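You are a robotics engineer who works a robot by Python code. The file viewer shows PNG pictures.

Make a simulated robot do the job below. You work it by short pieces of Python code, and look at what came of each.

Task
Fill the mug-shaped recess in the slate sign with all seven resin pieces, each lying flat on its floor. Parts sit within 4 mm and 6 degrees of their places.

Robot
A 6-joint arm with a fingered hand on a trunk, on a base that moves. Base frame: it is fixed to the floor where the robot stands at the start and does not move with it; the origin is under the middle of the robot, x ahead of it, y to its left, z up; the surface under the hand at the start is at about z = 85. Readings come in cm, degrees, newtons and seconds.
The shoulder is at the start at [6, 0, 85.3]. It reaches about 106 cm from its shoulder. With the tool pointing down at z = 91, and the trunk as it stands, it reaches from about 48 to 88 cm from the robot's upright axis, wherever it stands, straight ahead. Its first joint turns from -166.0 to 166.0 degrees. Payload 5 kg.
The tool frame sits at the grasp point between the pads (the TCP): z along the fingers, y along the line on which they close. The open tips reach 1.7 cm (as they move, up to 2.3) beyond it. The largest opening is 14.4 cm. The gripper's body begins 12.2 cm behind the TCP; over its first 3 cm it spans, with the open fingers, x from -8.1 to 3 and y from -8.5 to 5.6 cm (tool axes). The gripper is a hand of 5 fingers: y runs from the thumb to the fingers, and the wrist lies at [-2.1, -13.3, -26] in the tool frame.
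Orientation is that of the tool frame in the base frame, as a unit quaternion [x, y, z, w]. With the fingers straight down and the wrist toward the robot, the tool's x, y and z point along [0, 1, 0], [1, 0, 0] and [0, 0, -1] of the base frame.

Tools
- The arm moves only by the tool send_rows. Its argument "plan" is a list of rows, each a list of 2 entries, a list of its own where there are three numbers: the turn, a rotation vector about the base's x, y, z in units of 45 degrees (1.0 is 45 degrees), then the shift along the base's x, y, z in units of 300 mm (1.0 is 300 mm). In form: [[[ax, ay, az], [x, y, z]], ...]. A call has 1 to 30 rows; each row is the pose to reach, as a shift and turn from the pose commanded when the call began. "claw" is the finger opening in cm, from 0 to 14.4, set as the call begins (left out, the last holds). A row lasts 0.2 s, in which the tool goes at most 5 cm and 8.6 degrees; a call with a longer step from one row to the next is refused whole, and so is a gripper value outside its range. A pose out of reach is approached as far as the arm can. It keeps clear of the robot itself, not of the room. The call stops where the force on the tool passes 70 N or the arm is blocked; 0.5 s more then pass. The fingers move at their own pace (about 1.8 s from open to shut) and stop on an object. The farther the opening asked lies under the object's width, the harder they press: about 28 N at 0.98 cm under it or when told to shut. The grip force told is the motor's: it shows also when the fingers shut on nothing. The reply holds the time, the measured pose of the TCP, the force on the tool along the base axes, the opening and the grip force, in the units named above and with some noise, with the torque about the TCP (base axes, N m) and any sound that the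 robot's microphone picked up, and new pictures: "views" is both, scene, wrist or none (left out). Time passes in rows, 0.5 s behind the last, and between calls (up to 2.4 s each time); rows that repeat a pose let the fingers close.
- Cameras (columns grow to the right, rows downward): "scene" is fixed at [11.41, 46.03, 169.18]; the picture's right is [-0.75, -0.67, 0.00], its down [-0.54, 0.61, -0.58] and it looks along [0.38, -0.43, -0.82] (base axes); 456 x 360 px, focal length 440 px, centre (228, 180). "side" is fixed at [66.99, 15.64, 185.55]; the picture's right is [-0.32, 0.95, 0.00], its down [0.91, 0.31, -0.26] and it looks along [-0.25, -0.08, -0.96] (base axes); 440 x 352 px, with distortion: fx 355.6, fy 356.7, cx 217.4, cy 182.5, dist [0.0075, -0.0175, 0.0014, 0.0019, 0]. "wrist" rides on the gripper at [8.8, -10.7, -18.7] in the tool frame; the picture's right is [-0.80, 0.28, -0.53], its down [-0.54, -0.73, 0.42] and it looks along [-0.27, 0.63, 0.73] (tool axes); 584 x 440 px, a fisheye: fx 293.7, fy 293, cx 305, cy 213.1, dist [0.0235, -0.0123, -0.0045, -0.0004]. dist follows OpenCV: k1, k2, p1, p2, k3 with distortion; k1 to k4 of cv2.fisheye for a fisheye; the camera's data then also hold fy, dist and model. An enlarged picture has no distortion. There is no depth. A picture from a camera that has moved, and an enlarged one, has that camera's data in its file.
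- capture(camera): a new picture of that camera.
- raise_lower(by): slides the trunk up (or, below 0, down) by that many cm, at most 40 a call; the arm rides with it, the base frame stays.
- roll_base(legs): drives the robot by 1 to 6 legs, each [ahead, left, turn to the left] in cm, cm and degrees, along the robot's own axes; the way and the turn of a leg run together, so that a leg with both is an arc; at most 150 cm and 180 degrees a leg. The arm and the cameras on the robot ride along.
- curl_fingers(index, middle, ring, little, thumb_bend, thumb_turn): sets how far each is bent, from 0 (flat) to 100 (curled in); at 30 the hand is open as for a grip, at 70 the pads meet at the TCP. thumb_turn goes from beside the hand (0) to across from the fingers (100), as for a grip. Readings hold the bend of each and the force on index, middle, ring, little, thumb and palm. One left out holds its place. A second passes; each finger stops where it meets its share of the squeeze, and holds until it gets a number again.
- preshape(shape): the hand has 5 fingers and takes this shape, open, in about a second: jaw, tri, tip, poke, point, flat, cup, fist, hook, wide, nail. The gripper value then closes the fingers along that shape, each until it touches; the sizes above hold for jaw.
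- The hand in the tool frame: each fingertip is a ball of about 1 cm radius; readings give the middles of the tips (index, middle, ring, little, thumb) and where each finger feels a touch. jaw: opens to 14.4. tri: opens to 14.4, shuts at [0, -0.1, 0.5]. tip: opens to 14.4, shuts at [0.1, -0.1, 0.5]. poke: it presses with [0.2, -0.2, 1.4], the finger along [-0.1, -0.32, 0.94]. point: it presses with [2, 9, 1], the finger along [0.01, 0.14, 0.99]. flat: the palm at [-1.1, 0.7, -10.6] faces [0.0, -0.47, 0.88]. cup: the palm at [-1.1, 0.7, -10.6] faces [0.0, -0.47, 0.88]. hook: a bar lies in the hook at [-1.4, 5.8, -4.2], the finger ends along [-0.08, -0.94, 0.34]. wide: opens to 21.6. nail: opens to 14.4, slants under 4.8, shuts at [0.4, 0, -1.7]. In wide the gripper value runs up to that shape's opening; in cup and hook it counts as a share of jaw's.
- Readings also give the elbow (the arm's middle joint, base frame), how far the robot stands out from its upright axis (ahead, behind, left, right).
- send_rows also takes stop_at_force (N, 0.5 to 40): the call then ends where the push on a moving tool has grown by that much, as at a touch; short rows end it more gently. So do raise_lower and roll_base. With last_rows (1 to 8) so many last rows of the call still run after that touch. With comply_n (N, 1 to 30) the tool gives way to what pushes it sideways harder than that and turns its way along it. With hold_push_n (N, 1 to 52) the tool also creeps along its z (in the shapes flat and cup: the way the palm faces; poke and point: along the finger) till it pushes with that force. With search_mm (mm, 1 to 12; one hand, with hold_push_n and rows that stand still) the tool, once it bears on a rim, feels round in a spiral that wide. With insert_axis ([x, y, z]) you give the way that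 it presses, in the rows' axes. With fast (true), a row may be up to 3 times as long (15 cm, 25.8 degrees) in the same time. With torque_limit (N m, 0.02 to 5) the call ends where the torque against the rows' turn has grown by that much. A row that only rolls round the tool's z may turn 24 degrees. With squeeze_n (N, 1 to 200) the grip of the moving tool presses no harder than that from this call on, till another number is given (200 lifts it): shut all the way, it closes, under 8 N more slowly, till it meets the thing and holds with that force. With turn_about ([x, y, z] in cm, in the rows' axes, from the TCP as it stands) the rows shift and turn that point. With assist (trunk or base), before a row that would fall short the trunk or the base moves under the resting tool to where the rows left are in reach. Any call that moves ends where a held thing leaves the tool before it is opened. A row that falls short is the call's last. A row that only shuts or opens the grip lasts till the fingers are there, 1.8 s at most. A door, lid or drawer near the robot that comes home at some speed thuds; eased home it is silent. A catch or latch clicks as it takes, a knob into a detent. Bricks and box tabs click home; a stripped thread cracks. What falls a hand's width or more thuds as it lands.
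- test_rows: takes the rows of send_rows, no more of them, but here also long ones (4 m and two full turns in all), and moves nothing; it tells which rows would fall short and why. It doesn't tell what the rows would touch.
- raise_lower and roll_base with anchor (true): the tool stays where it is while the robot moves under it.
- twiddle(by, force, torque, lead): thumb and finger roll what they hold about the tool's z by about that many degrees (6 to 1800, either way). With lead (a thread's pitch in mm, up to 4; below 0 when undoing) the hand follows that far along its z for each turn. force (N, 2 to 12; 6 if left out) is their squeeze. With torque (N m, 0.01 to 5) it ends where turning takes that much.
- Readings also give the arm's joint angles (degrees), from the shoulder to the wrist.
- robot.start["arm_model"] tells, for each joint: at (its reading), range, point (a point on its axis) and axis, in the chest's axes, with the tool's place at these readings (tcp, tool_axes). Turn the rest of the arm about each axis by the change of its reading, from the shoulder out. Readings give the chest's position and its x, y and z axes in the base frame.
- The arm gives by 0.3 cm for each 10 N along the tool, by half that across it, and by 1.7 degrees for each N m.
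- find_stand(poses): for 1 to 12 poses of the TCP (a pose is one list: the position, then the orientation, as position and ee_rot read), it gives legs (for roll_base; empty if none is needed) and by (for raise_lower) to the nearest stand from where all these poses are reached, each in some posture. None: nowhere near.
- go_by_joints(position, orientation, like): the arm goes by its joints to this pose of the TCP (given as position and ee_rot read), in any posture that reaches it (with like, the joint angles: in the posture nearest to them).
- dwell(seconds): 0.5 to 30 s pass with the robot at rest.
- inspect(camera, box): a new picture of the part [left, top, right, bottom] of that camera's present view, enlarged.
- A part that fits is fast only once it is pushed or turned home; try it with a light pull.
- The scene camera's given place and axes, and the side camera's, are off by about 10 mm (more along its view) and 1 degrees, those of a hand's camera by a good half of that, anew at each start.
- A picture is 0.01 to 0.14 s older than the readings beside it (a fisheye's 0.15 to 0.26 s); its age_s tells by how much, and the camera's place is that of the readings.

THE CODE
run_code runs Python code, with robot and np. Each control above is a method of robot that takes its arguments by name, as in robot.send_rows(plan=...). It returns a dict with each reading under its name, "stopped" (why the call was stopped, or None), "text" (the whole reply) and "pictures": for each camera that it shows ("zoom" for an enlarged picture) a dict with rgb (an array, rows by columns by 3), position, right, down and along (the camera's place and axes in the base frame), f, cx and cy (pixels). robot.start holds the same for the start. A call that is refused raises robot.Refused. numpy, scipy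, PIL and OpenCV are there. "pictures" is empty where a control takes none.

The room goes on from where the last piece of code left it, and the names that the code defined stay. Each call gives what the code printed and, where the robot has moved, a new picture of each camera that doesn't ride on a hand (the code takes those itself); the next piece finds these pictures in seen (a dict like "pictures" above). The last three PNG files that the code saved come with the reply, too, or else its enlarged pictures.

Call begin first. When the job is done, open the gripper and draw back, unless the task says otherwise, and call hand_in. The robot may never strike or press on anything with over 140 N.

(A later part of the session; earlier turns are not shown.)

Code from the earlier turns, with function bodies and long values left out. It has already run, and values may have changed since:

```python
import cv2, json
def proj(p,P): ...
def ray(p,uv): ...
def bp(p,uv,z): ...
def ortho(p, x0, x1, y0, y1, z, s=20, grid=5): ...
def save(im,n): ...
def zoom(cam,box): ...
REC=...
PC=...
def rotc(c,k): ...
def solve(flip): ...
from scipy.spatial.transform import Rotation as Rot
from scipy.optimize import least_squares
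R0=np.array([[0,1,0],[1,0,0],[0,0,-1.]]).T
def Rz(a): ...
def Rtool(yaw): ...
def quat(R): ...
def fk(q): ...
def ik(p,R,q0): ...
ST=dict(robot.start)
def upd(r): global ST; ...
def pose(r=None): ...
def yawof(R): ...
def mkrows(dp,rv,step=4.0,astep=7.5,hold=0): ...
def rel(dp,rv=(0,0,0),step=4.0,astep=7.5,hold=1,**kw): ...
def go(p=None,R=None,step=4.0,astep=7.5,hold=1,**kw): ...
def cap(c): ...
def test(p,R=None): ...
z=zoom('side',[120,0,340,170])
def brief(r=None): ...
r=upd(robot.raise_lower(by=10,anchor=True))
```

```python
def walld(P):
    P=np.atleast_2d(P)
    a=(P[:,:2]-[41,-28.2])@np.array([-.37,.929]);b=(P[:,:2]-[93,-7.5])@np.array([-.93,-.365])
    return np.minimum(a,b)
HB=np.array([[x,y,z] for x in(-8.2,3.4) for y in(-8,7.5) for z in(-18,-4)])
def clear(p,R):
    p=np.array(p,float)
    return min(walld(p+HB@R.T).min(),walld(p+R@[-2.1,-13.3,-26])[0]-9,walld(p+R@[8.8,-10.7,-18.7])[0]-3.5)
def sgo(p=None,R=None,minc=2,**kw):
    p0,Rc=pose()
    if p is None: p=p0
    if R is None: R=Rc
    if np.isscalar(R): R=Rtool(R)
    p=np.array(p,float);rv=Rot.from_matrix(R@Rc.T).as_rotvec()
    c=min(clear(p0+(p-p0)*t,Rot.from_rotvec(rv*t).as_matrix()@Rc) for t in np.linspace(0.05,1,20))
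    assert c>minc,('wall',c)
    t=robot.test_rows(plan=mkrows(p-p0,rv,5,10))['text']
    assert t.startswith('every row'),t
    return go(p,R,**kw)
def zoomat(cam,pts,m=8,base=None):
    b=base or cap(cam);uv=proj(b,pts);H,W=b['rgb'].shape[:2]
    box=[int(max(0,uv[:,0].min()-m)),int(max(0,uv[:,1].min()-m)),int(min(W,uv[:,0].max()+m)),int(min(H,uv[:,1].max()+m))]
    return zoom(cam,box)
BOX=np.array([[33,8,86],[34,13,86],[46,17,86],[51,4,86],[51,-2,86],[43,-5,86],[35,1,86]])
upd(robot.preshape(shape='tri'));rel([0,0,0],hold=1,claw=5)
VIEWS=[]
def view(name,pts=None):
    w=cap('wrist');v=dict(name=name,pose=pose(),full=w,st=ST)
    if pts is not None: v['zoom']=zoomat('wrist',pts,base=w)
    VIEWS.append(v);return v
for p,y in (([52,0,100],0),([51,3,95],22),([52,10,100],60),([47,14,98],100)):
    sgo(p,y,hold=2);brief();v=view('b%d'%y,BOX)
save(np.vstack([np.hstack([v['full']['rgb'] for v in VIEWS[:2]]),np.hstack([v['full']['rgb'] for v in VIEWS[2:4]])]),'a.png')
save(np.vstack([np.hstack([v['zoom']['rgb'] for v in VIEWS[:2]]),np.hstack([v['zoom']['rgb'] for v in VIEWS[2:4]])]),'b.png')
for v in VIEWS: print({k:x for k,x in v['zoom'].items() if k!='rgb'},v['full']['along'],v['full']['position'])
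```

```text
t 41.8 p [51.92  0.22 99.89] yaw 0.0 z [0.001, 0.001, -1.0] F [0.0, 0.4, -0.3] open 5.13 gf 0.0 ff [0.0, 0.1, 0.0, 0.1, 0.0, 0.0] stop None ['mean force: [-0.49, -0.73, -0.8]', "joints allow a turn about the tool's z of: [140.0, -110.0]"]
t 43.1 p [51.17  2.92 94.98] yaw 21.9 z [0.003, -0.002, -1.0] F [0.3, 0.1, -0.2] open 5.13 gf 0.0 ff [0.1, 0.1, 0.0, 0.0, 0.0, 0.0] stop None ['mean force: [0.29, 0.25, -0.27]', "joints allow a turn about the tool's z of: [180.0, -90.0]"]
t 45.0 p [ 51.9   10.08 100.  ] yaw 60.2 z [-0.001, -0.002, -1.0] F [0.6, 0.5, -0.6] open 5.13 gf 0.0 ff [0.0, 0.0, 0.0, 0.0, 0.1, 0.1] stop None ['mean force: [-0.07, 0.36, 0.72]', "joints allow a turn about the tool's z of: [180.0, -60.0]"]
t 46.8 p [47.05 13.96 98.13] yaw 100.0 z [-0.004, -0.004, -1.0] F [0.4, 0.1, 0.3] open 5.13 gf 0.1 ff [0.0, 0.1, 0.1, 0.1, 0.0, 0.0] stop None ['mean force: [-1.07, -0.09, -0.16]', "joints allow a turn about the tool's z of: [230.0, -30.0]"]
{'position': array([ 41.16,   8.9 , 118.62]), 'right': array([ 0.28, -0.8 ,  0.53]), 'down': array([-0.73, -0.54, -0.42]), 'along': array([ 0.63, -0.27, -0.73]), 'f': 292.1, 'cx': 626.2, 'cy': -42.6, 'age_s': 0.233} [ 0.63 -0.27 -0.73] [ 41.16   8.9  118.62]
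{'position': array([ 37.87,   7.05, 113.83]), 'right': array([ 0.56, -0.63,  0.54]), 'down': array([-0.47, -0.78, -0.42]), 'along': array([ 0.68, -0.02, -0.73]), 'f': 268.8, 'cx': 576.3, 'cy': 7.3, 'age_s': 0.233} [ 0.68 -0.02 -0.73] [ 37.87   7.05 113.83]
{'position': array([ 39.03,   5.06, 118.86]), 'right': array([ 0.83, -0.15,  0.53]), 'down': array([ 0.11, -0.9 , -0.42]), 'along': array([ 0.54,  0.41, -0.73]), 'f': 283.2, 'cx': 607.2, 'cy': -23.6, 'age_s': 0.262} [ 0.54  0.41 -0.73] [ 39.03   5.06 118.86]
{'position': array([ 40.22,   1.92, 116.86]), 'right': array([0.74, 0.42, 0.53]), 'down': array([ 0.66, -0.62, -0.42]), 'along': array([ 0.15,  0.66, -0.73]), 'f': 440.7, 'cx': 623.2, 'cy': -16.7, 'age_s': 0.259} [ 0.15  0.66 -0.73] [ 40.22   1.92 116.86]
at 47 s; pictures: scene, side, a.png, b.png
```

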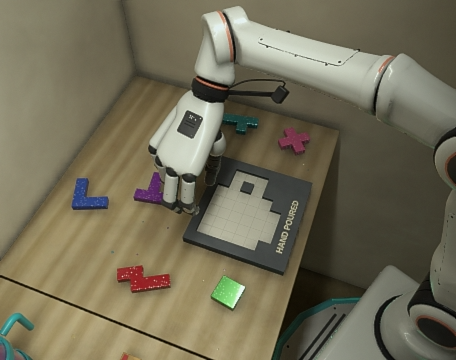

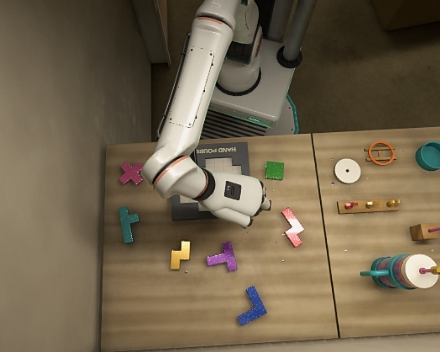

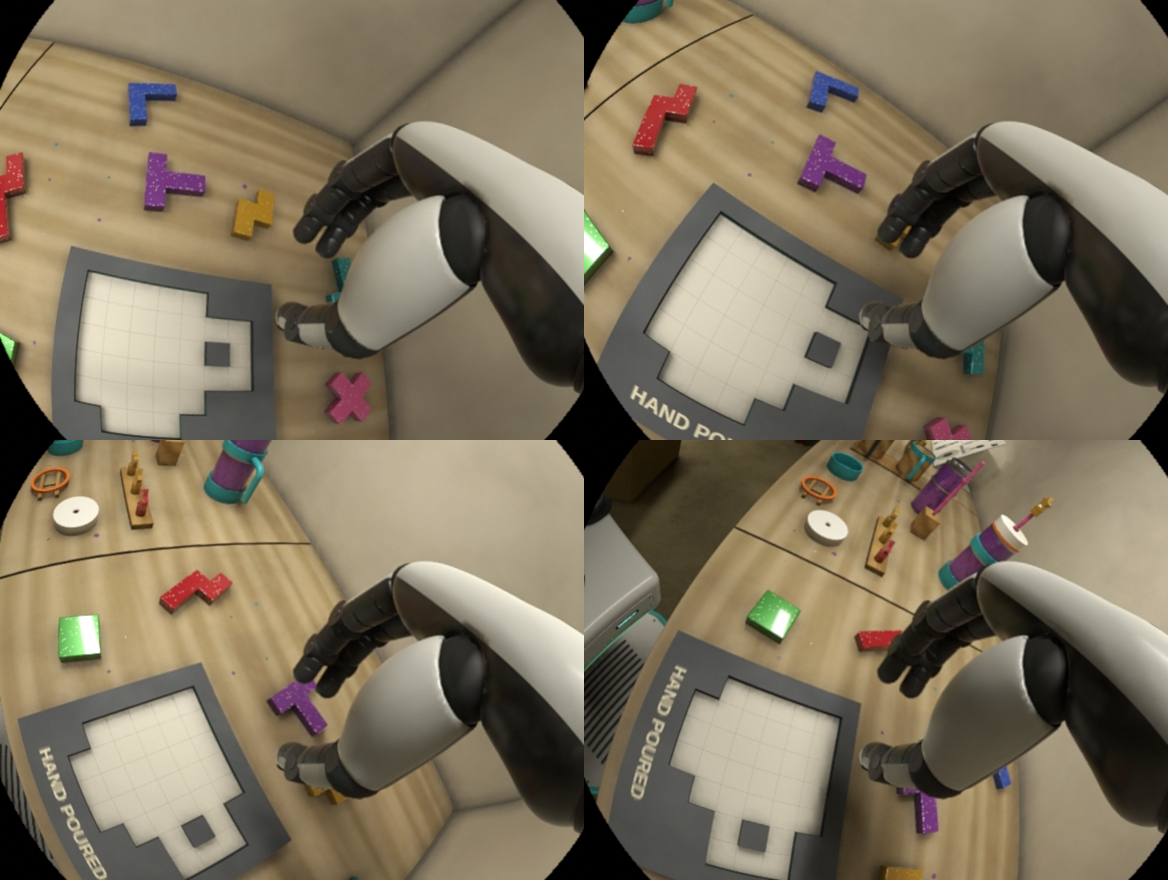

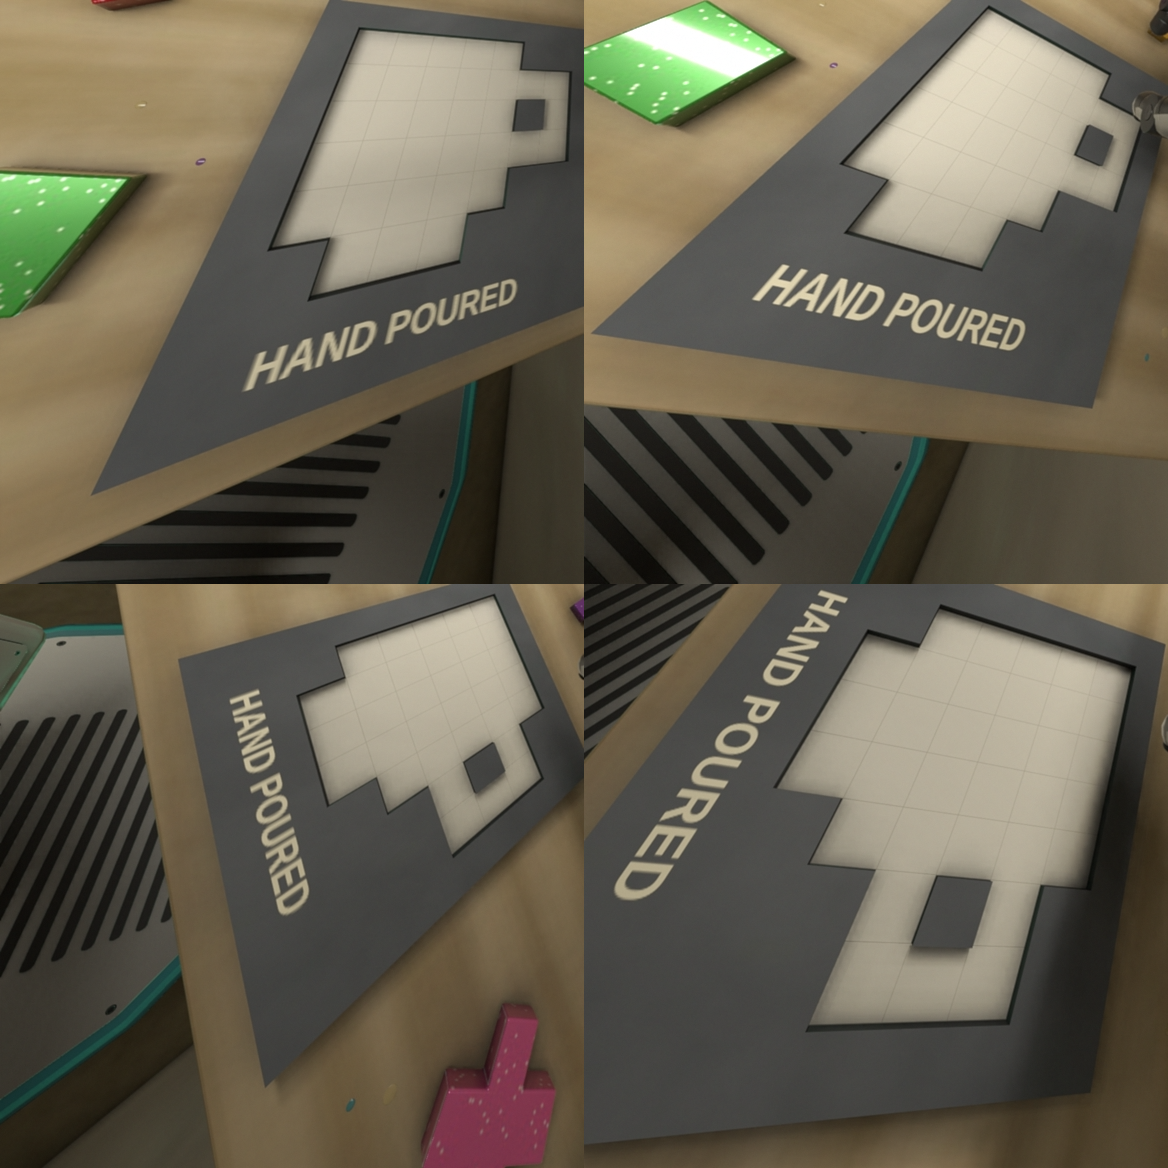

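```python
import time
t0=time.time()
for i in range(3):
    r=robot.capture(camera='wrist');w=r['pictures']['wrist'];print(r.get('clock'),r.get('position'),r.get('ee_rot'),w['position'].tolist(),w['along'].tolist())
print(time.time()-t0,r.keys());t0=time.time()
for i in range(6):
    r=upd(robot.dwell(seconds=0.5));print(r['clock'],r['position'],r['ee_rot'],r['joint angles'],r['chest position'])
print(time.time()-t0)
r=robot.capture(camera='wrist');w=r['pictures']['wrist'];print(r.get('clock'),r.get('position'),r.get('ee_rot'),w['position'].tolist(),w['along'].tolist())
```

```text
None None None [40.22, 1.92, 116.86] [0.152, 0.6617, -0.7342]
None None None [40.22, 1.92, 116.86] [0.152, 0.6617, -0.7342]
None None None [40.22, 1.92, 116.86] [0.152, 0.6617, -0.7342]
6.788175106048584 dict_keys(['stopped', 'text', 'taken', 'pictures'])
47.3 [47.06, 13.96, 98.16] [-0.086, 0.996, -0.002, -0.002] [-1.3, 10.9, 0.0, 91.5, 4.3, 103.0, -136.4] [-5.91, 0.1, 95.27]
47.8 [47.06, 13.96, 98.16] [-0.086, 0.996, -0.002, -0.002] [-1.3, 10.9, 0.0, 91.5, 4.3, 103.0, -136.4] [-5.91, 0.1, 95.27]
48.3 [47.06, 13.96, 98.16] [-0.086, 0.996, -0.002, -0.002] [-1.3, 10.9, 0.0, 91.5, 4.3, 103.0, -136.4] [-5.91, 0.1, 95.27]
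48.9 [47.06, 13.96, 98.16] [-0.086, 0.996, -0.002, -0.002] [-1.3, 10.9, 0.0, 91.5, 4.3, 103.0, -136.4] [-5.91, 0.1, 95.27]
49.4 [47.06, 13.96, 98.16] [-0.086, 0.996, -0.002, -0.002] [-1.3, 10.9, 0.0, 91.5, 4.3, 103.0, -136.4] [-5.91, 0.1, 95.27]
49.9 [47.06, 13.96, 98.16] [-0.086, 0.996, -0.002, -0.002] [-1.3, 10.9, 0.0, 91.5, 4.3, 103.0, -136.4] [-5.91, 0.1, 95.27]
5.058518648147583
None None None [40.22, 1.93, 116.89] [0.1525, 0.6614, -0.7343]
at 50 s; pictures: scene, side
```

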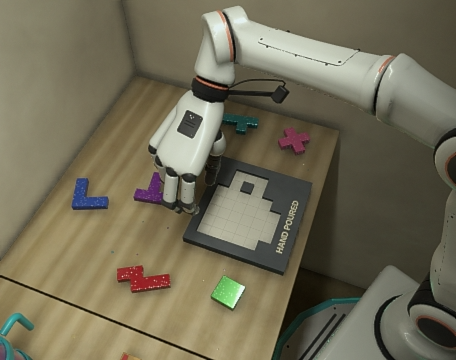

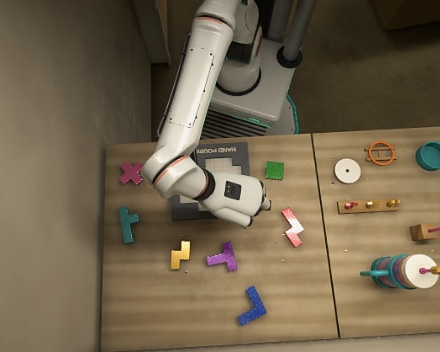

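```python
for p,y in (([44,12,94],60),([50,5,103],20),([48,-1,97],-25),([42,-3,100],-60),([42,2,94],-70),([48,2,104],-30)):
    try: sgo(p,y,hold=2)
    except AssertionError as e: print(p,y,e);continue
    brief();v=view('b%d'%y)
vs=VIEWS[4:];ims=[v['full']['rgb'] for v in vs]
while len(ims)<6: ims.append(ims[0]*0)
save(np.vstack([np.hstack(ims[:3]),np.hstack(ims[3:6])]),'a.png')
```

```text
t 51.6 p [43.8  12.01 94.01] yaw 59.9 z [0.004, 0.001, -1.0] F [0.4, -0.6, -1.0] open 5.13 gf 0.1 ff [0.0, 0.0, 0.0, 0.0, 0.1, 0.1] stop None ['mean force: [0.18, 0.0, -0.5]', "joints allow a turn about the tool's z of: [40.0, -70.0]"]
t 53.3 p [ 50.2    4.97 102.93] yaw 19.8 z [0.001, 0.004, -1.0] F [0.0, 0.8, -0.8] open 5.13 gf 0.0 ff [0.0, 0.0, 0.0, 0.0, 0.1, 0.1] stop None ['mean force: [0.17, -0.56, 0.2]', "joints allow a turn about the tool's z of: [140.0, -90.0]"]
t 55.2 p [47.89 -1.03 96.98] yaw -24.7 z [-0.002, -0.001, -1.0] F [-0.7, -0.7, -0.5] open 5.13 gf 0.1 ff [0.0, 0.1, 0.0, 0.1, 0.0, 0.0] stop None ['mean force: [-0.22, -0.34, -0.1]', "joints allow a turn about the tool's z of: [140.0, -140.0]"]
t 56.9 p [41.91 -2.95 99.96] yaw -59.7 z [-0.002, -0.001, -1.0] F [0.2, 0.7, -0.3] open 5.13 gf 0.1 ff [0.1, 0.0, 0.0, 0.0, 0.0, 0.0] stop None ['mean force: [-0.7, 0.07, 0.16]', "joints allow a turn about the tool's z of: [110.0, -170.0]"]
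t 57.9 p [42.03  1.95 94.  ] yaw -70.4 z [-0.004, -0.003, -1.0] F [0.6, -0.3, 0.3] open 5.14 gf 0.0 ff [0.0, 0.0, 0.1, 0.0, 0.1, 0.0] stop None ['mean force: [-0.05, 0.42, -0.52]', "joints allow a turn about the tool's z of: [150.0, -60.0]"]
t 60.4 p [ 47.9    2.14 103.91] yaw -30.0 z [0.003, 0.002, -1.0] F [-0.3, 0.0, 0.0] open 5.14 gf 0.0 ff [0.0, 0.1, 0.1, 0.0, 0.0, 0.1] stop None ['mean force: [0.05, 0.16, 0.11]', "joints allow a turn about the tool's z of: [100.0, -140.0]"]
at 60 s; pictures: scene, side, a.png
```

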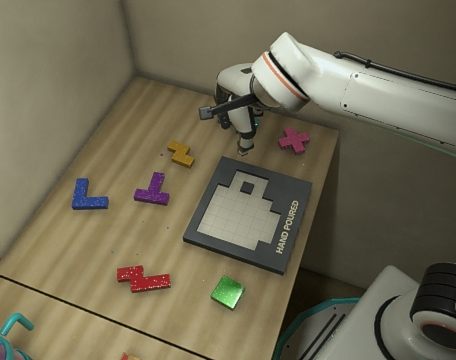

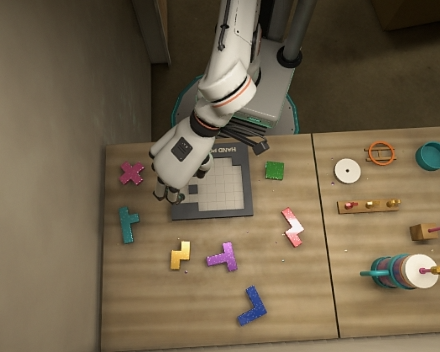

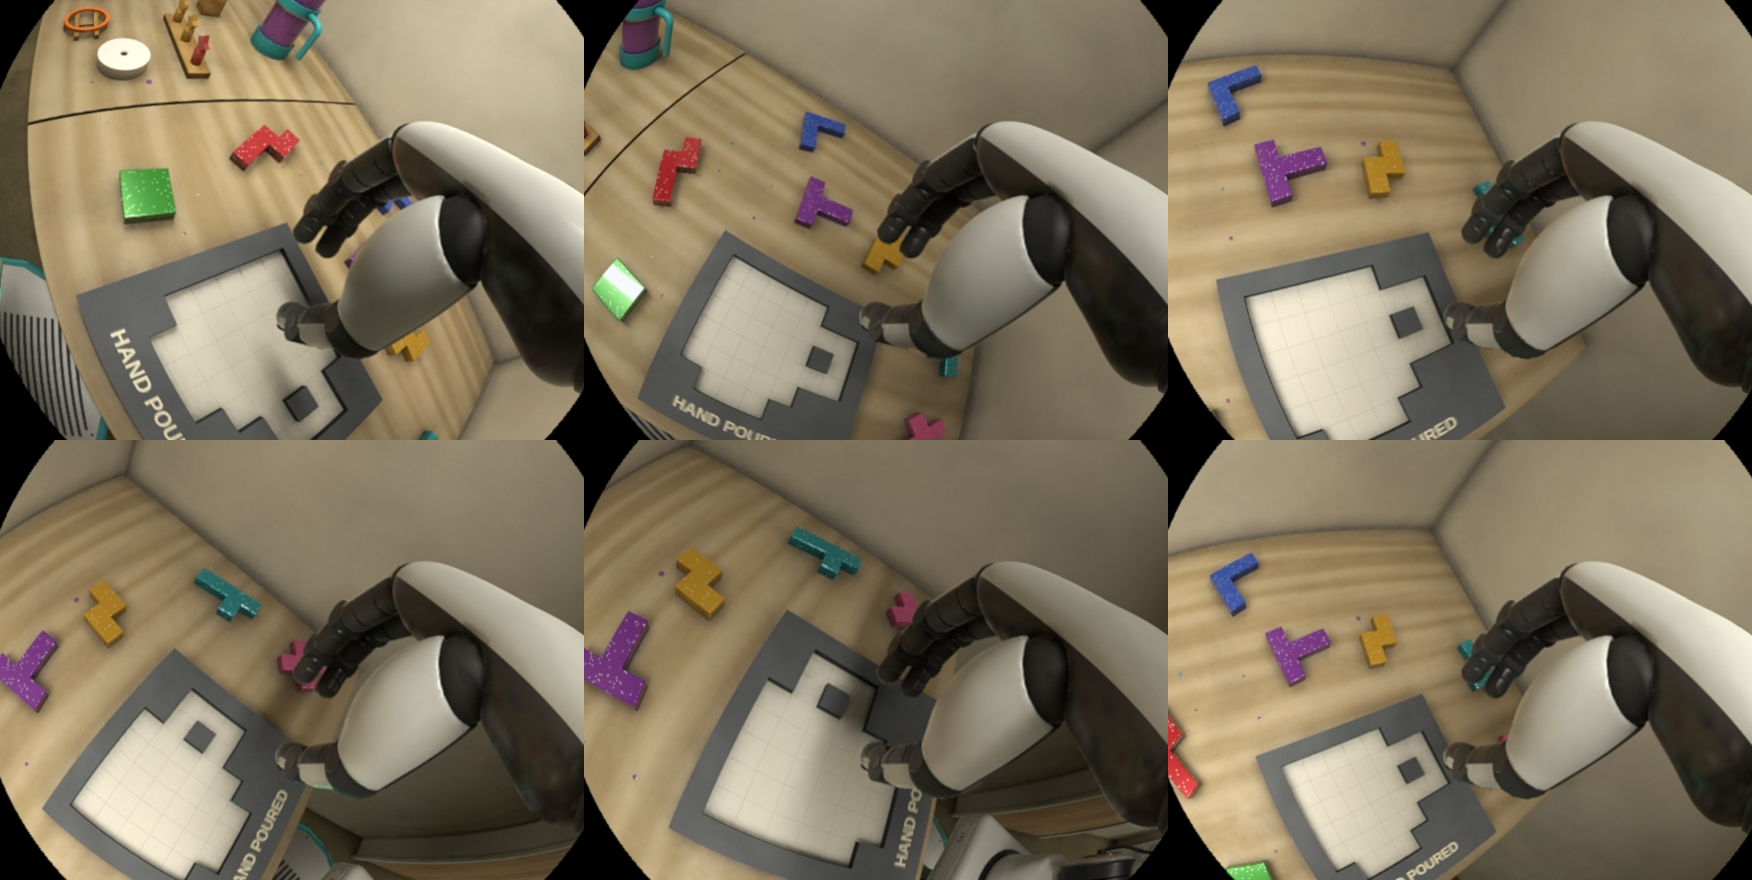

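```python
from scipy.ndimage import map_coordinates, gaussian_filter
def corr(p,c):
    # c: 3 shifts (cm) and 3 turns (deg) in the camera's own axes
    A=np.stack([p['right'],p['down'],p['along']],1);U,_,Vt=np.linalg.svd(A);A=U@Vt
    B=A@Rot.from_rotvec(np.radians(c[3:6])).as_matrix()
    q=dict(p);q['position']=np.array(p['position'])+A@np.array(c[:3]);q['right'],q['down'],q['along']=B.T
    return q
def outline(cells,c,g):
    # segments (a,b,outward normal) of the cells' outline, grown by g
    cells=set(cells);E={}
    for (i,j) in cells:
        for n,a,b in (((0,-1),(0,0),(1,0)),((1,0),(1,0),(1,1)),((0,1),(1,1),(0,1)),((-1,0),(0,1),(0,0))):
            if (i+n[0],j+n[1]) not in cells: E[(i+a[0],j+a[1])]=((i+b[0],j+b[1]),n)
    segs=[];done=set()
    for s in sorted(E):
        if s in done: continue
        loop=[];k=s
        while k not in done: done.add(k);loop.append((k,E[k][1]));k=E[k][0]
        cor=[(p,n,loop[m-1][1]) for m,(p,n) in enumerate(loop) if n!=loop[m-1][1]]
        V=[(np.array(p)-.5)*c+g*(np.array(n)+np.array(n0)) for p,n,n0 in cor]
        for m in range(len(V)): segs.append((V[m],V[(m+1)%len(V)],np.array(cor[m][1],float)))
    return segs
def L2W(x,y,th,uv,z):
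    uv=np.atleast_2d(uv);s,c=np.sin(np.radians(th)),np.cos(np.radians(th))
    return np.stack([x+uv[:,0]*s+uv[:,1]*c,y-uv[:,0]*c+uv[:,1]*s,np.zeros(len(uv))+z],1)
def W2L(x,y,th,P):
    P=np.atleast_2d(P);s,c=np.sin(np.radians(th)),np.cos(np.radians(th));a=P[:,0]-x;b=P[:,1]-y
    return np.stack([a*s-b*c,a*c+b*s],1)
HM=np.zeros((440,584),np.uint8)
cv2.fillPoly(HM,[np.array([(288,240),(300,195),(335,158),(395,122),(430,114),(584,185),(584,440),(540,400),(490,320),(470,298),(365,365),(300,352),(270,325),(278,296),(330,290),(338,265),(310,262)])],1)
def valid(p,uv,hm=True):
    H,W=p['rgb'].shape[:2]
    ok=(uv[:,0]>6)&(uv[:,0]<W-7)&(uv[:,1]>6)&(uv[:,1]<H-7)
    if p.get('model')=='fisheye':
        ok&=np.hypot(uv[:,0]-305,uv[:,1]-213)<305
        if hm: ok&=HM[np.clip(uv[:,1].astype(int),0,H-1),np.clip(uv[:,0].astype(int),0,W-1)]==0
    return ok
def edgesearch(g,uv,n,w,sign=1,thr=6):
    t=np.arange(-w-1,w+1.01,.25);X=uv[:,None,:]+t[None,:,None]*n[:,None,:]
    v=map_coordinates(g,[X[...,1],X[...,0]],order=3,mode='nearest')
    d=(v[:,4:]-v[:,:-4]);d=d*sign if sign else np.abs(d);tt=t[2:-2]
    k=d.argmax(1);i=np.arange(len(k));kk=np.clip(k,1,len(tt)-2)
    a,b,c=d[i,kk-1],d[i,kk],d[i,kk+1];off=np.clip(.5*(a-c)/np.minimum(a-2*b+c,-1e-6),-1,1)
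    return tt[kk]+off*.25,(k==kk)&(b>thr),b
def imnormal(p,P,T,N):
    uv=proj(p,P);t=proj(p,P+.05*T)-uv;t/=np.linalg.norm(t,axis=1,keepdims=True)
    n=np.stack([-t[:,1],t[:,0]],1);s=np.sign(((proj(p,P+.05*N)-uv)*n).sum(1));return uv,n*s[:,None]
# board samples: base point (cell units), normal
def bsamples():
    o=[]
    for a,b,n in outline(REC,1,0):
        L=np.linalg.norm(b-a)
        for t in np.linspace(.2,L-.2,int(L*5)): o.append(np.r_[a+(b-a)*t/L,n])
    return np.array(o)
BS=bsamples()
def bpts(B,cam):
    x,y,th,c,g,zt,d=B[:7]
    P=L2W(x,y,th,BS[:,:2]*c+g*BS[:,2:],zt);N=L2W(0,0,th,BS[:,2:],0)
    vis=((np.array(cam)-P)*N).sum(1)<0
    P[vis,2]-=d
    return P,np.cross(N,[0,0,1]),N,vis
def draw(p,P,col=(255,0,0),im=None,k=2):
    if im is None: im=cv2.resize(p['rgb'],None,fx=k,fy=k,interpolation=cv2.INTER_CUBIC)
    for u in (proj(p,P)+.5)*k-.5:
        if np.abs(u).max()<5000: cv2.circle(im,(int(u[0]*8),int(u[1]*8)),8,col,-1,cv2.LINE_AA,3)
    return im
# rough start from a few corners picked by eye
cor=dict(A=(-.5,5.5),B=(4.5,5.5),C=(6.5,4.5),D=(6.5,1.5),E=(-.5,.5),F=(3.5,-.5))
obs=[(0,'A',88,270),(0,'B',208,293),(0,'C',252,322),(0,'D',252,391),(0,'E',74,402),(1,'A',137,212),(1,'B',252,283),(1,'D',268,403),(1,'E',60,333),(1,'F',166,424),
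(2,'A',192,246),(2,'B',243,350),(2,'E',83,283),(2,'F',98,394),(3,'A',258,276),(3,'E',145,237),(3,'D',122,427),(3,'C',210,441),(7,'A',72,365),(7,'B',147,268),(7,'C',192,249),(7,'D',245,288),(7,'F',220,426),
(6,'A',76,297),(6,'B',205,266),(6,'C',258,277),(6,'D',285,343),(5,'A',150,255),(5,'E',96,354),(5,'F',178,420),(5,'D',256,401)]
def f(x):
    r=[]
    for k,n,u,v in obs: r+=list(proj(corr(VIEWS[k]['full'],x[5:]),L2W(x[0],x[1],x[2],np.array(cor[n])*x[3],x[4]))[0]-[u,v])
    return np.r_[r,x[5:8]/.6,x[8:]/.6]
s=least_squares(f,[33,9,22,2.5,86,0,0,0,0,0,0],loss='soft_l1');print(s.x,np.round(s.fun,1))
B=np.r_[s.x[:4],.05,s.x[4],.5];CC=s.x[5:]
```

```text
[33.71  9.76 22.78  2.48 89.4  -0.03  0.08 -0.15  0.95  0.78  0.02] [ -0.1   0.6   0.1  -0.    0.1  -1.2   1.4  -0.9   1.6  -0.3   0.3  -0.9   0.7  -0.3  -4.1  -0.2  -0.4  -0.3  -4.4   0.9  -0.4   0.4  -0.    2.2  -2.4   0.1   1.3  -1.2
   1.2   1.9   1.1  -0.3   2.8  -1.9  -2.    1.   -1.4  -0.1  -1.8  -0.9  -0.1  -0.8   0.8   2.1  30.9 -54.1   0.7   1.8  -0.1   0.5  -0.8  -0.3   0.8   0.6  -2.3   0.6
   0.3   2.3  -0.1  -0.2  -1.   -0.8  -0.1   0.1  -0.2   1.6   1.3   0. ]
at 60 s; pictures: none, as the robot has not moved
```

```python
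def gray(p): 
    if 'g' not in p: p['g']=gaussian_filter(p['rgb'].astype(float).mean(2),.5)
    return p['g']
def bobs(p,B,w,hm=True,mask=None):
    P,T,N,vis=bpts(B,p['position']);uv,n=imnormal(p,P,T,N);ok=valid(p,uv,hm)
    o,good,st=edgesearch(gray(p),uv,n,w,-1,12);ok&=good
    if mask is not None: ok&=mask(P,uv)
    return dict(ok=ok,uv=uv+o[:,None]*n,n=n)
def bres(p,B,ob):
    P,T,N,vis=bpts(B,p['position']);return (((proj(p,P)-ob['uv'])*ob['n']).sum(1))[ob['ok']]
nV=len(VIEWS);D=np.zeros((nV,6))
for v in VIEWS: gray(v['full'])
for w in (7,4,2.5,2):
    OB=[bobs(corr(corr(v['full'],CC),D[k]),B,w) for k,v in enumerate(VIEWS)]
    def f(x):
        B=x[:7];CC=x[7:13];D=x[13:].reshape(-1,6)
        r=[bres(corr(corr(v['full'],CC),D[k]),B,OB[k])/.6 for k,v in enumerate(VIEWS)]
        return np.concatenate(r+[CC/.7,(D/[.08,.08,.08,.15,.15,.15]).ravel()])
    s=least_squares(f,np.r_[B,CC,D.ravel()],loss='soft_l1');B=s.x[:7];CC=s.x[7:13];D=s.x[13:].reshape(-1,6)
    print(w,np.round(B,3).tolist(),CC,np.sqrt(np.mean(s.fun**2))*.6)
print(D);print(np.sqrt(np.diag(np.linalg.inv(s.jac.T@s.jac)))[:13])
ims=[]
for k in (1,3,4,8):
    p=corr(corr(VIEWS[k]['full'],CC),D[k]);ims.append(draw(p,bpts(B,p['position'])[0])[340:,:800])
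save(np.vstack([np.hstack(ims[:2]),np.hstack(ims[2:])]),'a.png')
```

```text
7 [33.532, 9.925, 21.88, 2.557, -0.008, 88.508, 0.593] [0.14 0.1  0.06 0.38 0.65 0.58] 0.5556487751363619
4 [33.523, 9.934, 21.836, 2.557, -0.007, 88.52, 0.596] [0.13 0.11 0.04 0.37 0.68 0.61] 0.4921313378738721
2.5 [33.522, 9.934, 21.869, 2.556, -0.005, 88.523, 0.605] [0.15 0.11 0.04 0.4  0.65 0.6 ] 0.4202664247584233
2 [33.528, 9.952, 21.87, 2.559, -0.005, 88.5, 0.606] [0.15 0.09 0.05 0.39 0.61 0.6 ] 0.2956442711595397
[[ 0.02 -0.04 -0.    0.06  0.02 -0.07]
 [-0.05 -0.01  0.03 -0.09 -0.02  0.03]
 [-0.02 -0.01 -0.06 -0.08 -0.26  0.03]
 [ 0.04  0.06  0.01 -0.11  0.03 -0.15]
 [ 0.04  0.   -0.01 -0.06  0.08  0.03]
 [-0.01 -0.04 -0.01  0.14 -0.46 -0.39]
 [-0.02  0.04 -0.   -0.01 -0.02 -0.01]
 [-0.05  0.    0.07  0.13 -0.04  0.27]
 [ 0.04 -0.02  0.1   0.1   0.23  0.19]
 [ 0.02  0.02 -0.13 -0.02  0.19  0.  ]]
[0.1  0.11 0.58 0.02 0.01 0.75 0.04 0.39 0.31 0.52 0.33 0.27 0.42]
at 60 s; pictures: a.png
```

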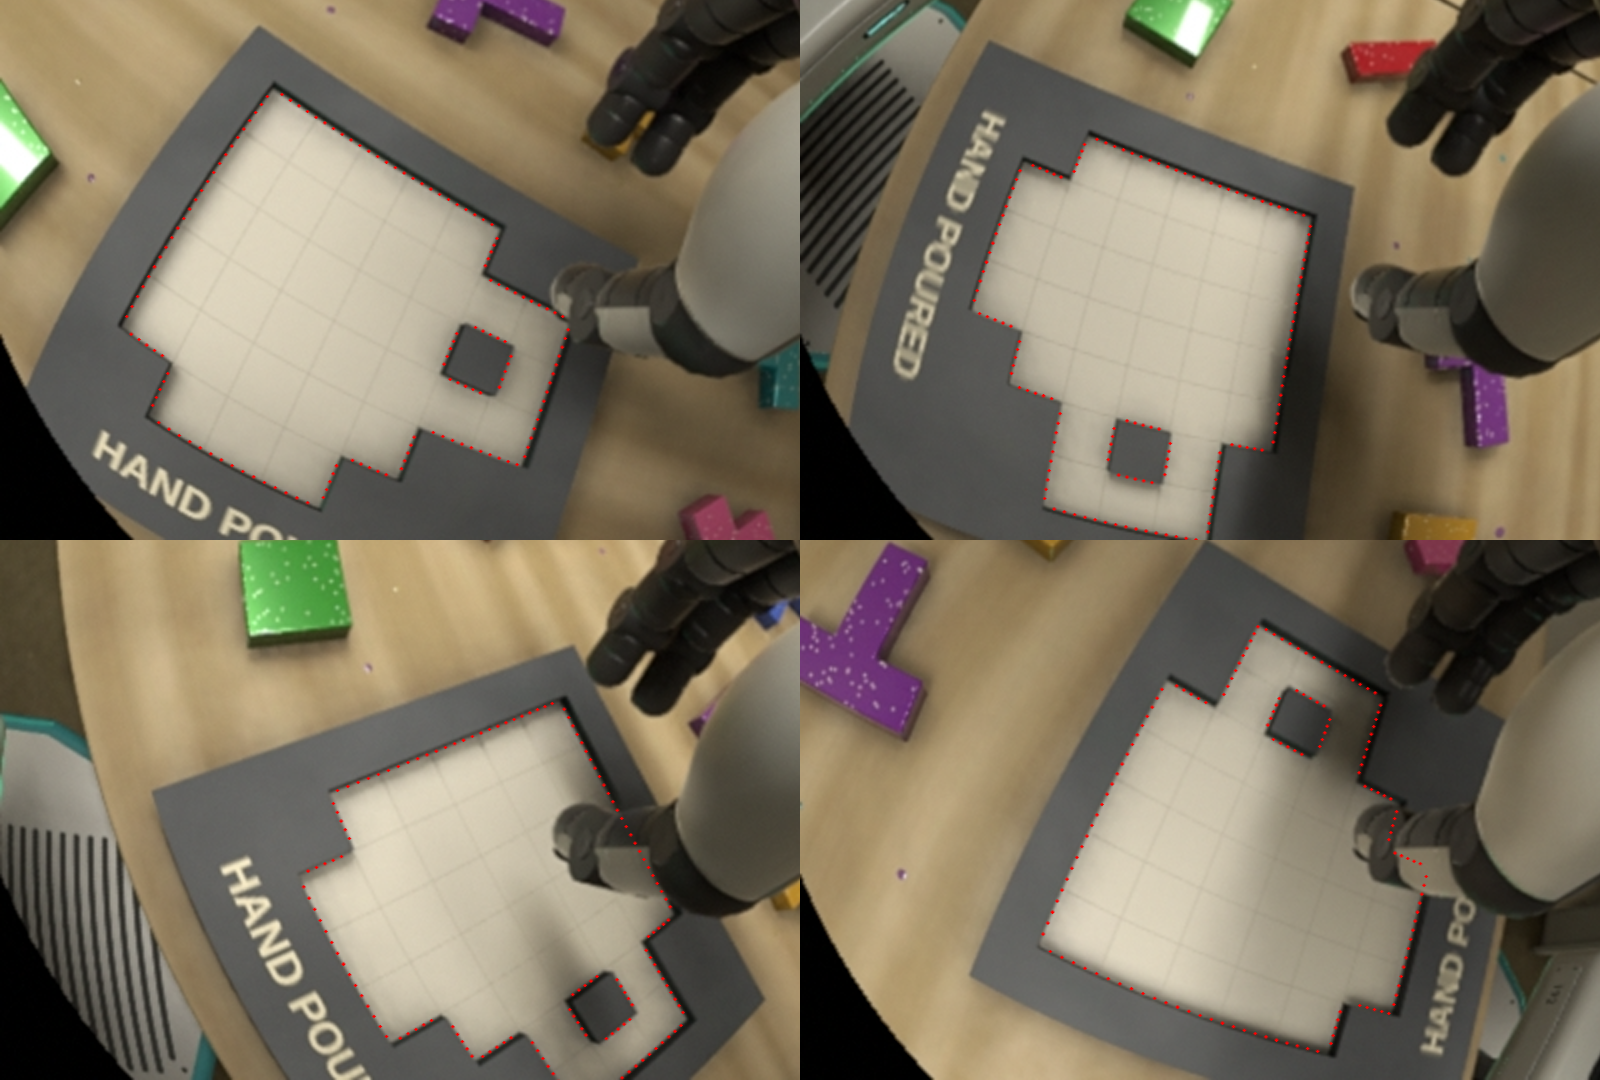

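```python
def cv(p): return corr(p,CC)
save(ortho(cv(VIEWS[5]['full']),25,85,-25,40,88.5,14),'c.png')
sgo([60,9,97],22,hold=2);brief();v=view('T')
p=cv(v['full'])
def around(x,y,r=6,z=88): return np.array([[x+a,y+b,z] for a in(-r,r) for b in(-r,r)])
z1=zoomat('wrist',around(60.5,16,5.5),base=p,m=0);z2=zoomat('wrist',around(70,27,6),base=p,m=0)
v['z']={'T':z1,'V':z2}
save(v['full']['rgb'],'a.png');save(cv2.resize(np.hstack([z1['rgb'],z2['rgb']]),None,fx=1.5,fy=1.5,interpolation=cv2.INTER_CUBIC),'b.png')
```

```text
t 63.0 p [60.06  8.88 97.08] yaw 22.2 z [-0.003, -0.001, -1.0] F [-0.4, 0.0, -0.2] open 5.14 gf 0.0 ff [0.1, 0.1, 0.1, 0.0, 0.0, 0.1] stop None ['mean force: [0.39, 0.54, -0.05]', "joints allow a turn about the tool's z of: [140.0, -90.0]"]
at 63 s; pictures: scene, side, c.png, a.png, b.png
```

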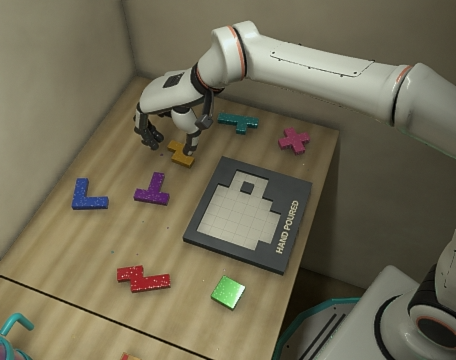

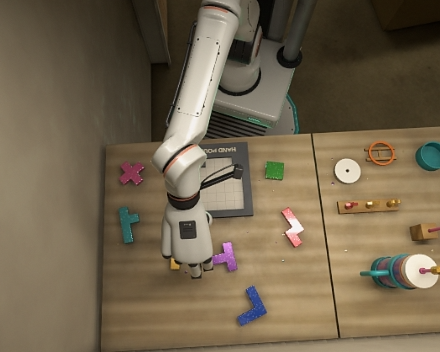

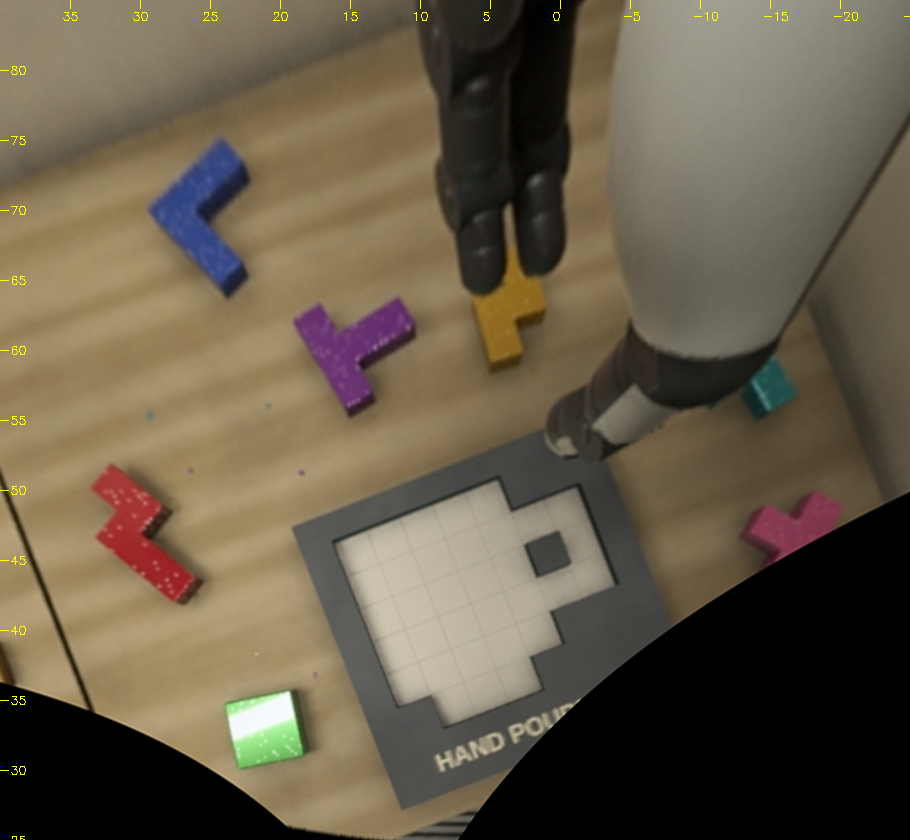

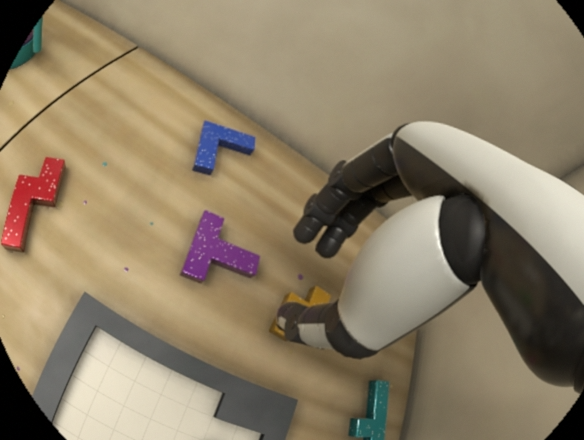

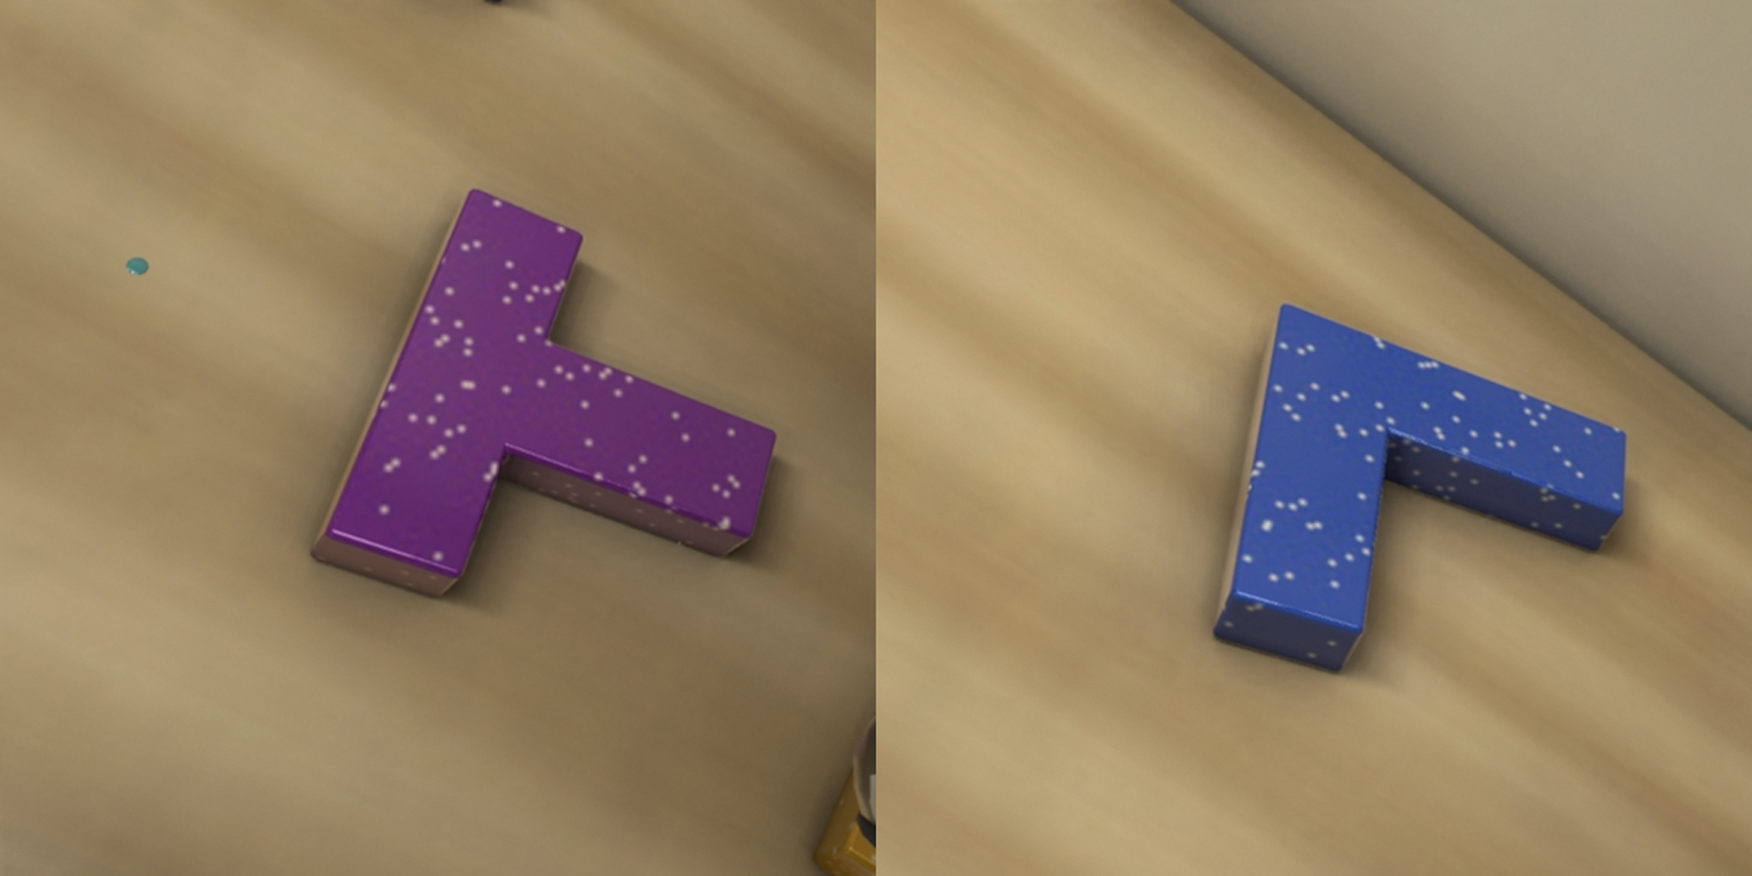

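```python
segs=outline(PC['T'],2.56,0);print([np.round(s[0]/2.56,1).tolist() for s in segs])
top={(-.5,1.5):(471,187),(.5,1.5):(584,235),(.5,.5):(551,342),(2.5,.5):(778,433),(2.5,-.5):(753,536),(.5,-.5):(505,452),(.5,-1.5):(461,578),(-.5,-1.5):(327,536)}
bot={(-.5,-1.5):(309,556),(.5,-1.5):(441,599),(2.5,-.5):(727,558)}
pz=cv(z1)
def f(x):
    V={tuple(np.round(a[0]/2.56,1)):b[0] for a,b in zip(segs,outline(PC['T'],2.56,x[4]))};r=[]
    for d,z in ((top,x[3]),(bot,x[3]-x[5])):
        for k,uv in d.items(): r+=list(proj(pz,L2W(x[0],x[1],x[2],V[k],z))[0]-((np.array(uv)+.5)/1.5-.5))
    return r
s=least_squares(f,[60,16,29,88,-.1,1.2]);print(np.round(s.x,3).tolist(),np.round(s.fun,1))
sgo([53,23,93],22,claw=2.0,hold=3);brief();print(ST['fingertips'])
r=rel([0,0,-6],step=.25,hold=0,stop_at_force=3);brief();print(r['text'])
```

```text
[[-0.5, -1.5], [0.5, -1.5], [0.5, -0.5], [2.5, -0.5], [2.5, 0.5], [0.5, 0.5], [0.5, 1.5], [-0.5, 1.5]]
[59.73, 16.605, 31.893, 88.041, -0.077, 1.344] [ 1.   0.   0.7 -0.2 -2.7 -0.7  0.4 -0.8 -0.5  1.9  1.7 -0.9  0.2  1.2 -0.7  0.1  0.7  0.5  0.2 -0.4 -1.1 -0.9]
t 65.1 p [52.96 23.08 92.99] yaw 22.2 z [-0.003, -0.001, -1.0] F [-0.5, 0.0, 0.6] open 2.01 gf 0.1 ff [0.1, 0.0, 0.0, 0.0, 0.0, 0.1] stop None ['mean force: [-0.42, 0.06, 0.03]', "joints allow a turn about the tool's z of: [140.0, -110.0]"]
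[[1.2, 1.96, 0.5], [-1.35, 1.99, 0.52], [-3.54, -0.99, -7.79], [-5.1, -1.24, -8.78], [-0.01, -2.14, 0.43]]
t 70.2 p [53.05 23.11 87.05] yaw 22.2 z [-0.003, -0.001, -1.0] F [0.1, -0.5, -0.1] open 2.01 gf 0.1 ff [0.1, 0.1, 0.0, 0.1, 0.0, 0.1] stop None ["joints allow a turn about the tool's z of: [0.0, 0.0]"]
clock: 70.2
position: [53.05, 23.11, 87.05]
ee_rot: [0.558, 0.83, -0.001, -0.001]
ft_force: [0.1, -0.5, -0.1]
moment: [-0.01, 0.0, -0.03]
opening: 2.01
gripper_force: 0.1
shape: tri
bend: [64.0, 65.0, 95.0, 96.0, 65.0, 100.0]
finger forces: [0.1, 0.1, 0.0, 0.1, 0.0, 0.1]
fingertips: [[1.2, 1.96, 0.5], [-1.35, 1.99, 0.52], [-3.54, -0.99, -7.79], [-5.1, -1.24, -8.78], [-0.01, -2.14, 0.43]]
joint angles: [-21.0, 4.8, 0.0, 114.9, -5.1, 27.1, -9.4]
elbow: [6.43, 2.5, 129.95]
joints allow a turn about the tool's z of: [0.0, 0.0]
trunk travel left (down, up): [-36.2, 22.8]
robot x, y, heading: [-6.28, 0.23, 0.1]
stands out: [67.0, 31.9, 31.9, 31.9]
chest position: [-5.93, 0.13, 95.27]
chest axes: [[1.0, 0.0, -0.0008], [0.0, 1.0, -0.0009], [0.0008, 0.0009, 1.0]]
at 70 s; pictures: scene, side
```

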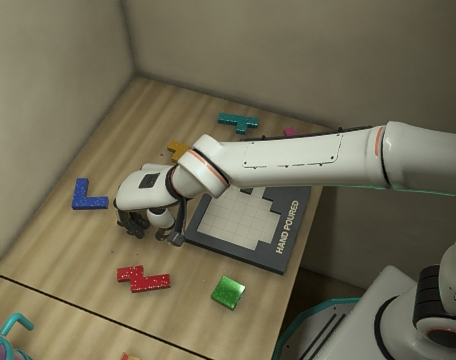

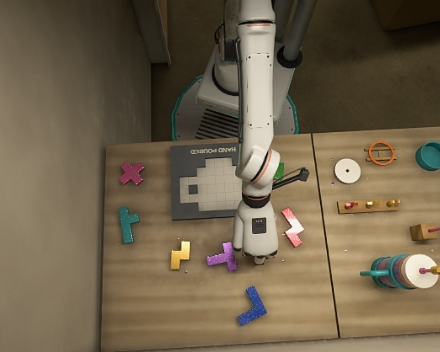

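```python
r=rel([0,0,-1.5],step=.1,hold=0,stop_at_force=3);brief();print(r['text'])
r=upd(robot.dwell(seconds=1));brief();print(r['fingertips'])
v=view('touch');save(v['full']['rgb'],'a.png')
```

```text
t 71.8 p [53.14 23.06 86.9 ] yaw 22.2 z [-0.003, -0.001, -1.0] F [0.9, -0.3, -0.5] open 2.01 gf 0.0 ff [0.0, 0.0, 0.0, 0.0, 0.3, 0.0] stop stopped in row 6: the force on the tool changed by as much as was asked; the commanded pose now lies on the row's line, as far along as the tool got ['touch: [-, -, -, -, [0.5, -2.63, 1.81]]', "joints allow a turn about the tool's z of: [0.0, 0.0]", "stopped in row 6: the force on the tool changed by as much as was asked; the commanded pose now lies on the row's line, as far along as the tool got"]
clock: 71.8
position: [53.14, 23.06, 86.9]
ee_rot: [0.558, 0.83, -0.001, -0.001]
ft_force: [0.9, -0.3, -0.5]
moment: [0.03, -0.02, -0.03]
opening: 2.01
gripper_force: 0.0
shape: tri
bend: [64.0, 65.0, 95.0, 96.0, 65.0, 100.0]
finger forces: [0.0, 0.0, 0.0, 0.0, 0.3, 0.0]
fingertips: [[1.2, 1.96, 0.5], [-1.35, 1.99, 0.52], [-3.54, -0.99, -7.79], [-5.1, -1.24, -8.78], [-0.01, -2.14, 0.43]]
touch: [-, -, -, -, [0.5, -2.63, 1.81]]
joint angles: [-21.0, 5.1, 0.0, 115.0, -4.9, 26.7, -9.3]
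elbow: [6.36, 2.79, 130.02]
joints allow a turn about the tool's z of: [0.0, 0.0]
trunk travel left (down, up): [-36.1, 22.9]
robot x, y, heading: [-6.28, 0.23, 0.1]
stands out: [67.0, 31.9, 31.9, 31.9]
chest position: [-5.93, 0.13, 95.27]
chest axes: [[1.0, 0.0, -0.0008], [0.0, 1.0, -0.0009], [0.0008, 0.0009, 1.0]]
stopped in row 6: the force on the tool changed by as much as was asked; the commanded pose now lies on the row's line, as far along as the tool got
t 72.8 p [53.14 23.06 86.91] yaw 22.2 z [-0.003, -0.001, -1.0] F [0.9, -0.6, -0.1] open 2.01 gf 0.1 ff [0.0, 0.0, 0.0, 0.0, 0.2, 0.1] stop None ['mean force: [-0.29, -0.26, 0.02]']
[[1.2, 1.96, 0.5], [-1.35, 1.99, 0.52], [-3.54, -0.99, -7.79], [-5.1, -1.24, -8.78], [-0.01, -2.14, 0.43]]
at 73 s; pictures: scene, side, a.png
```

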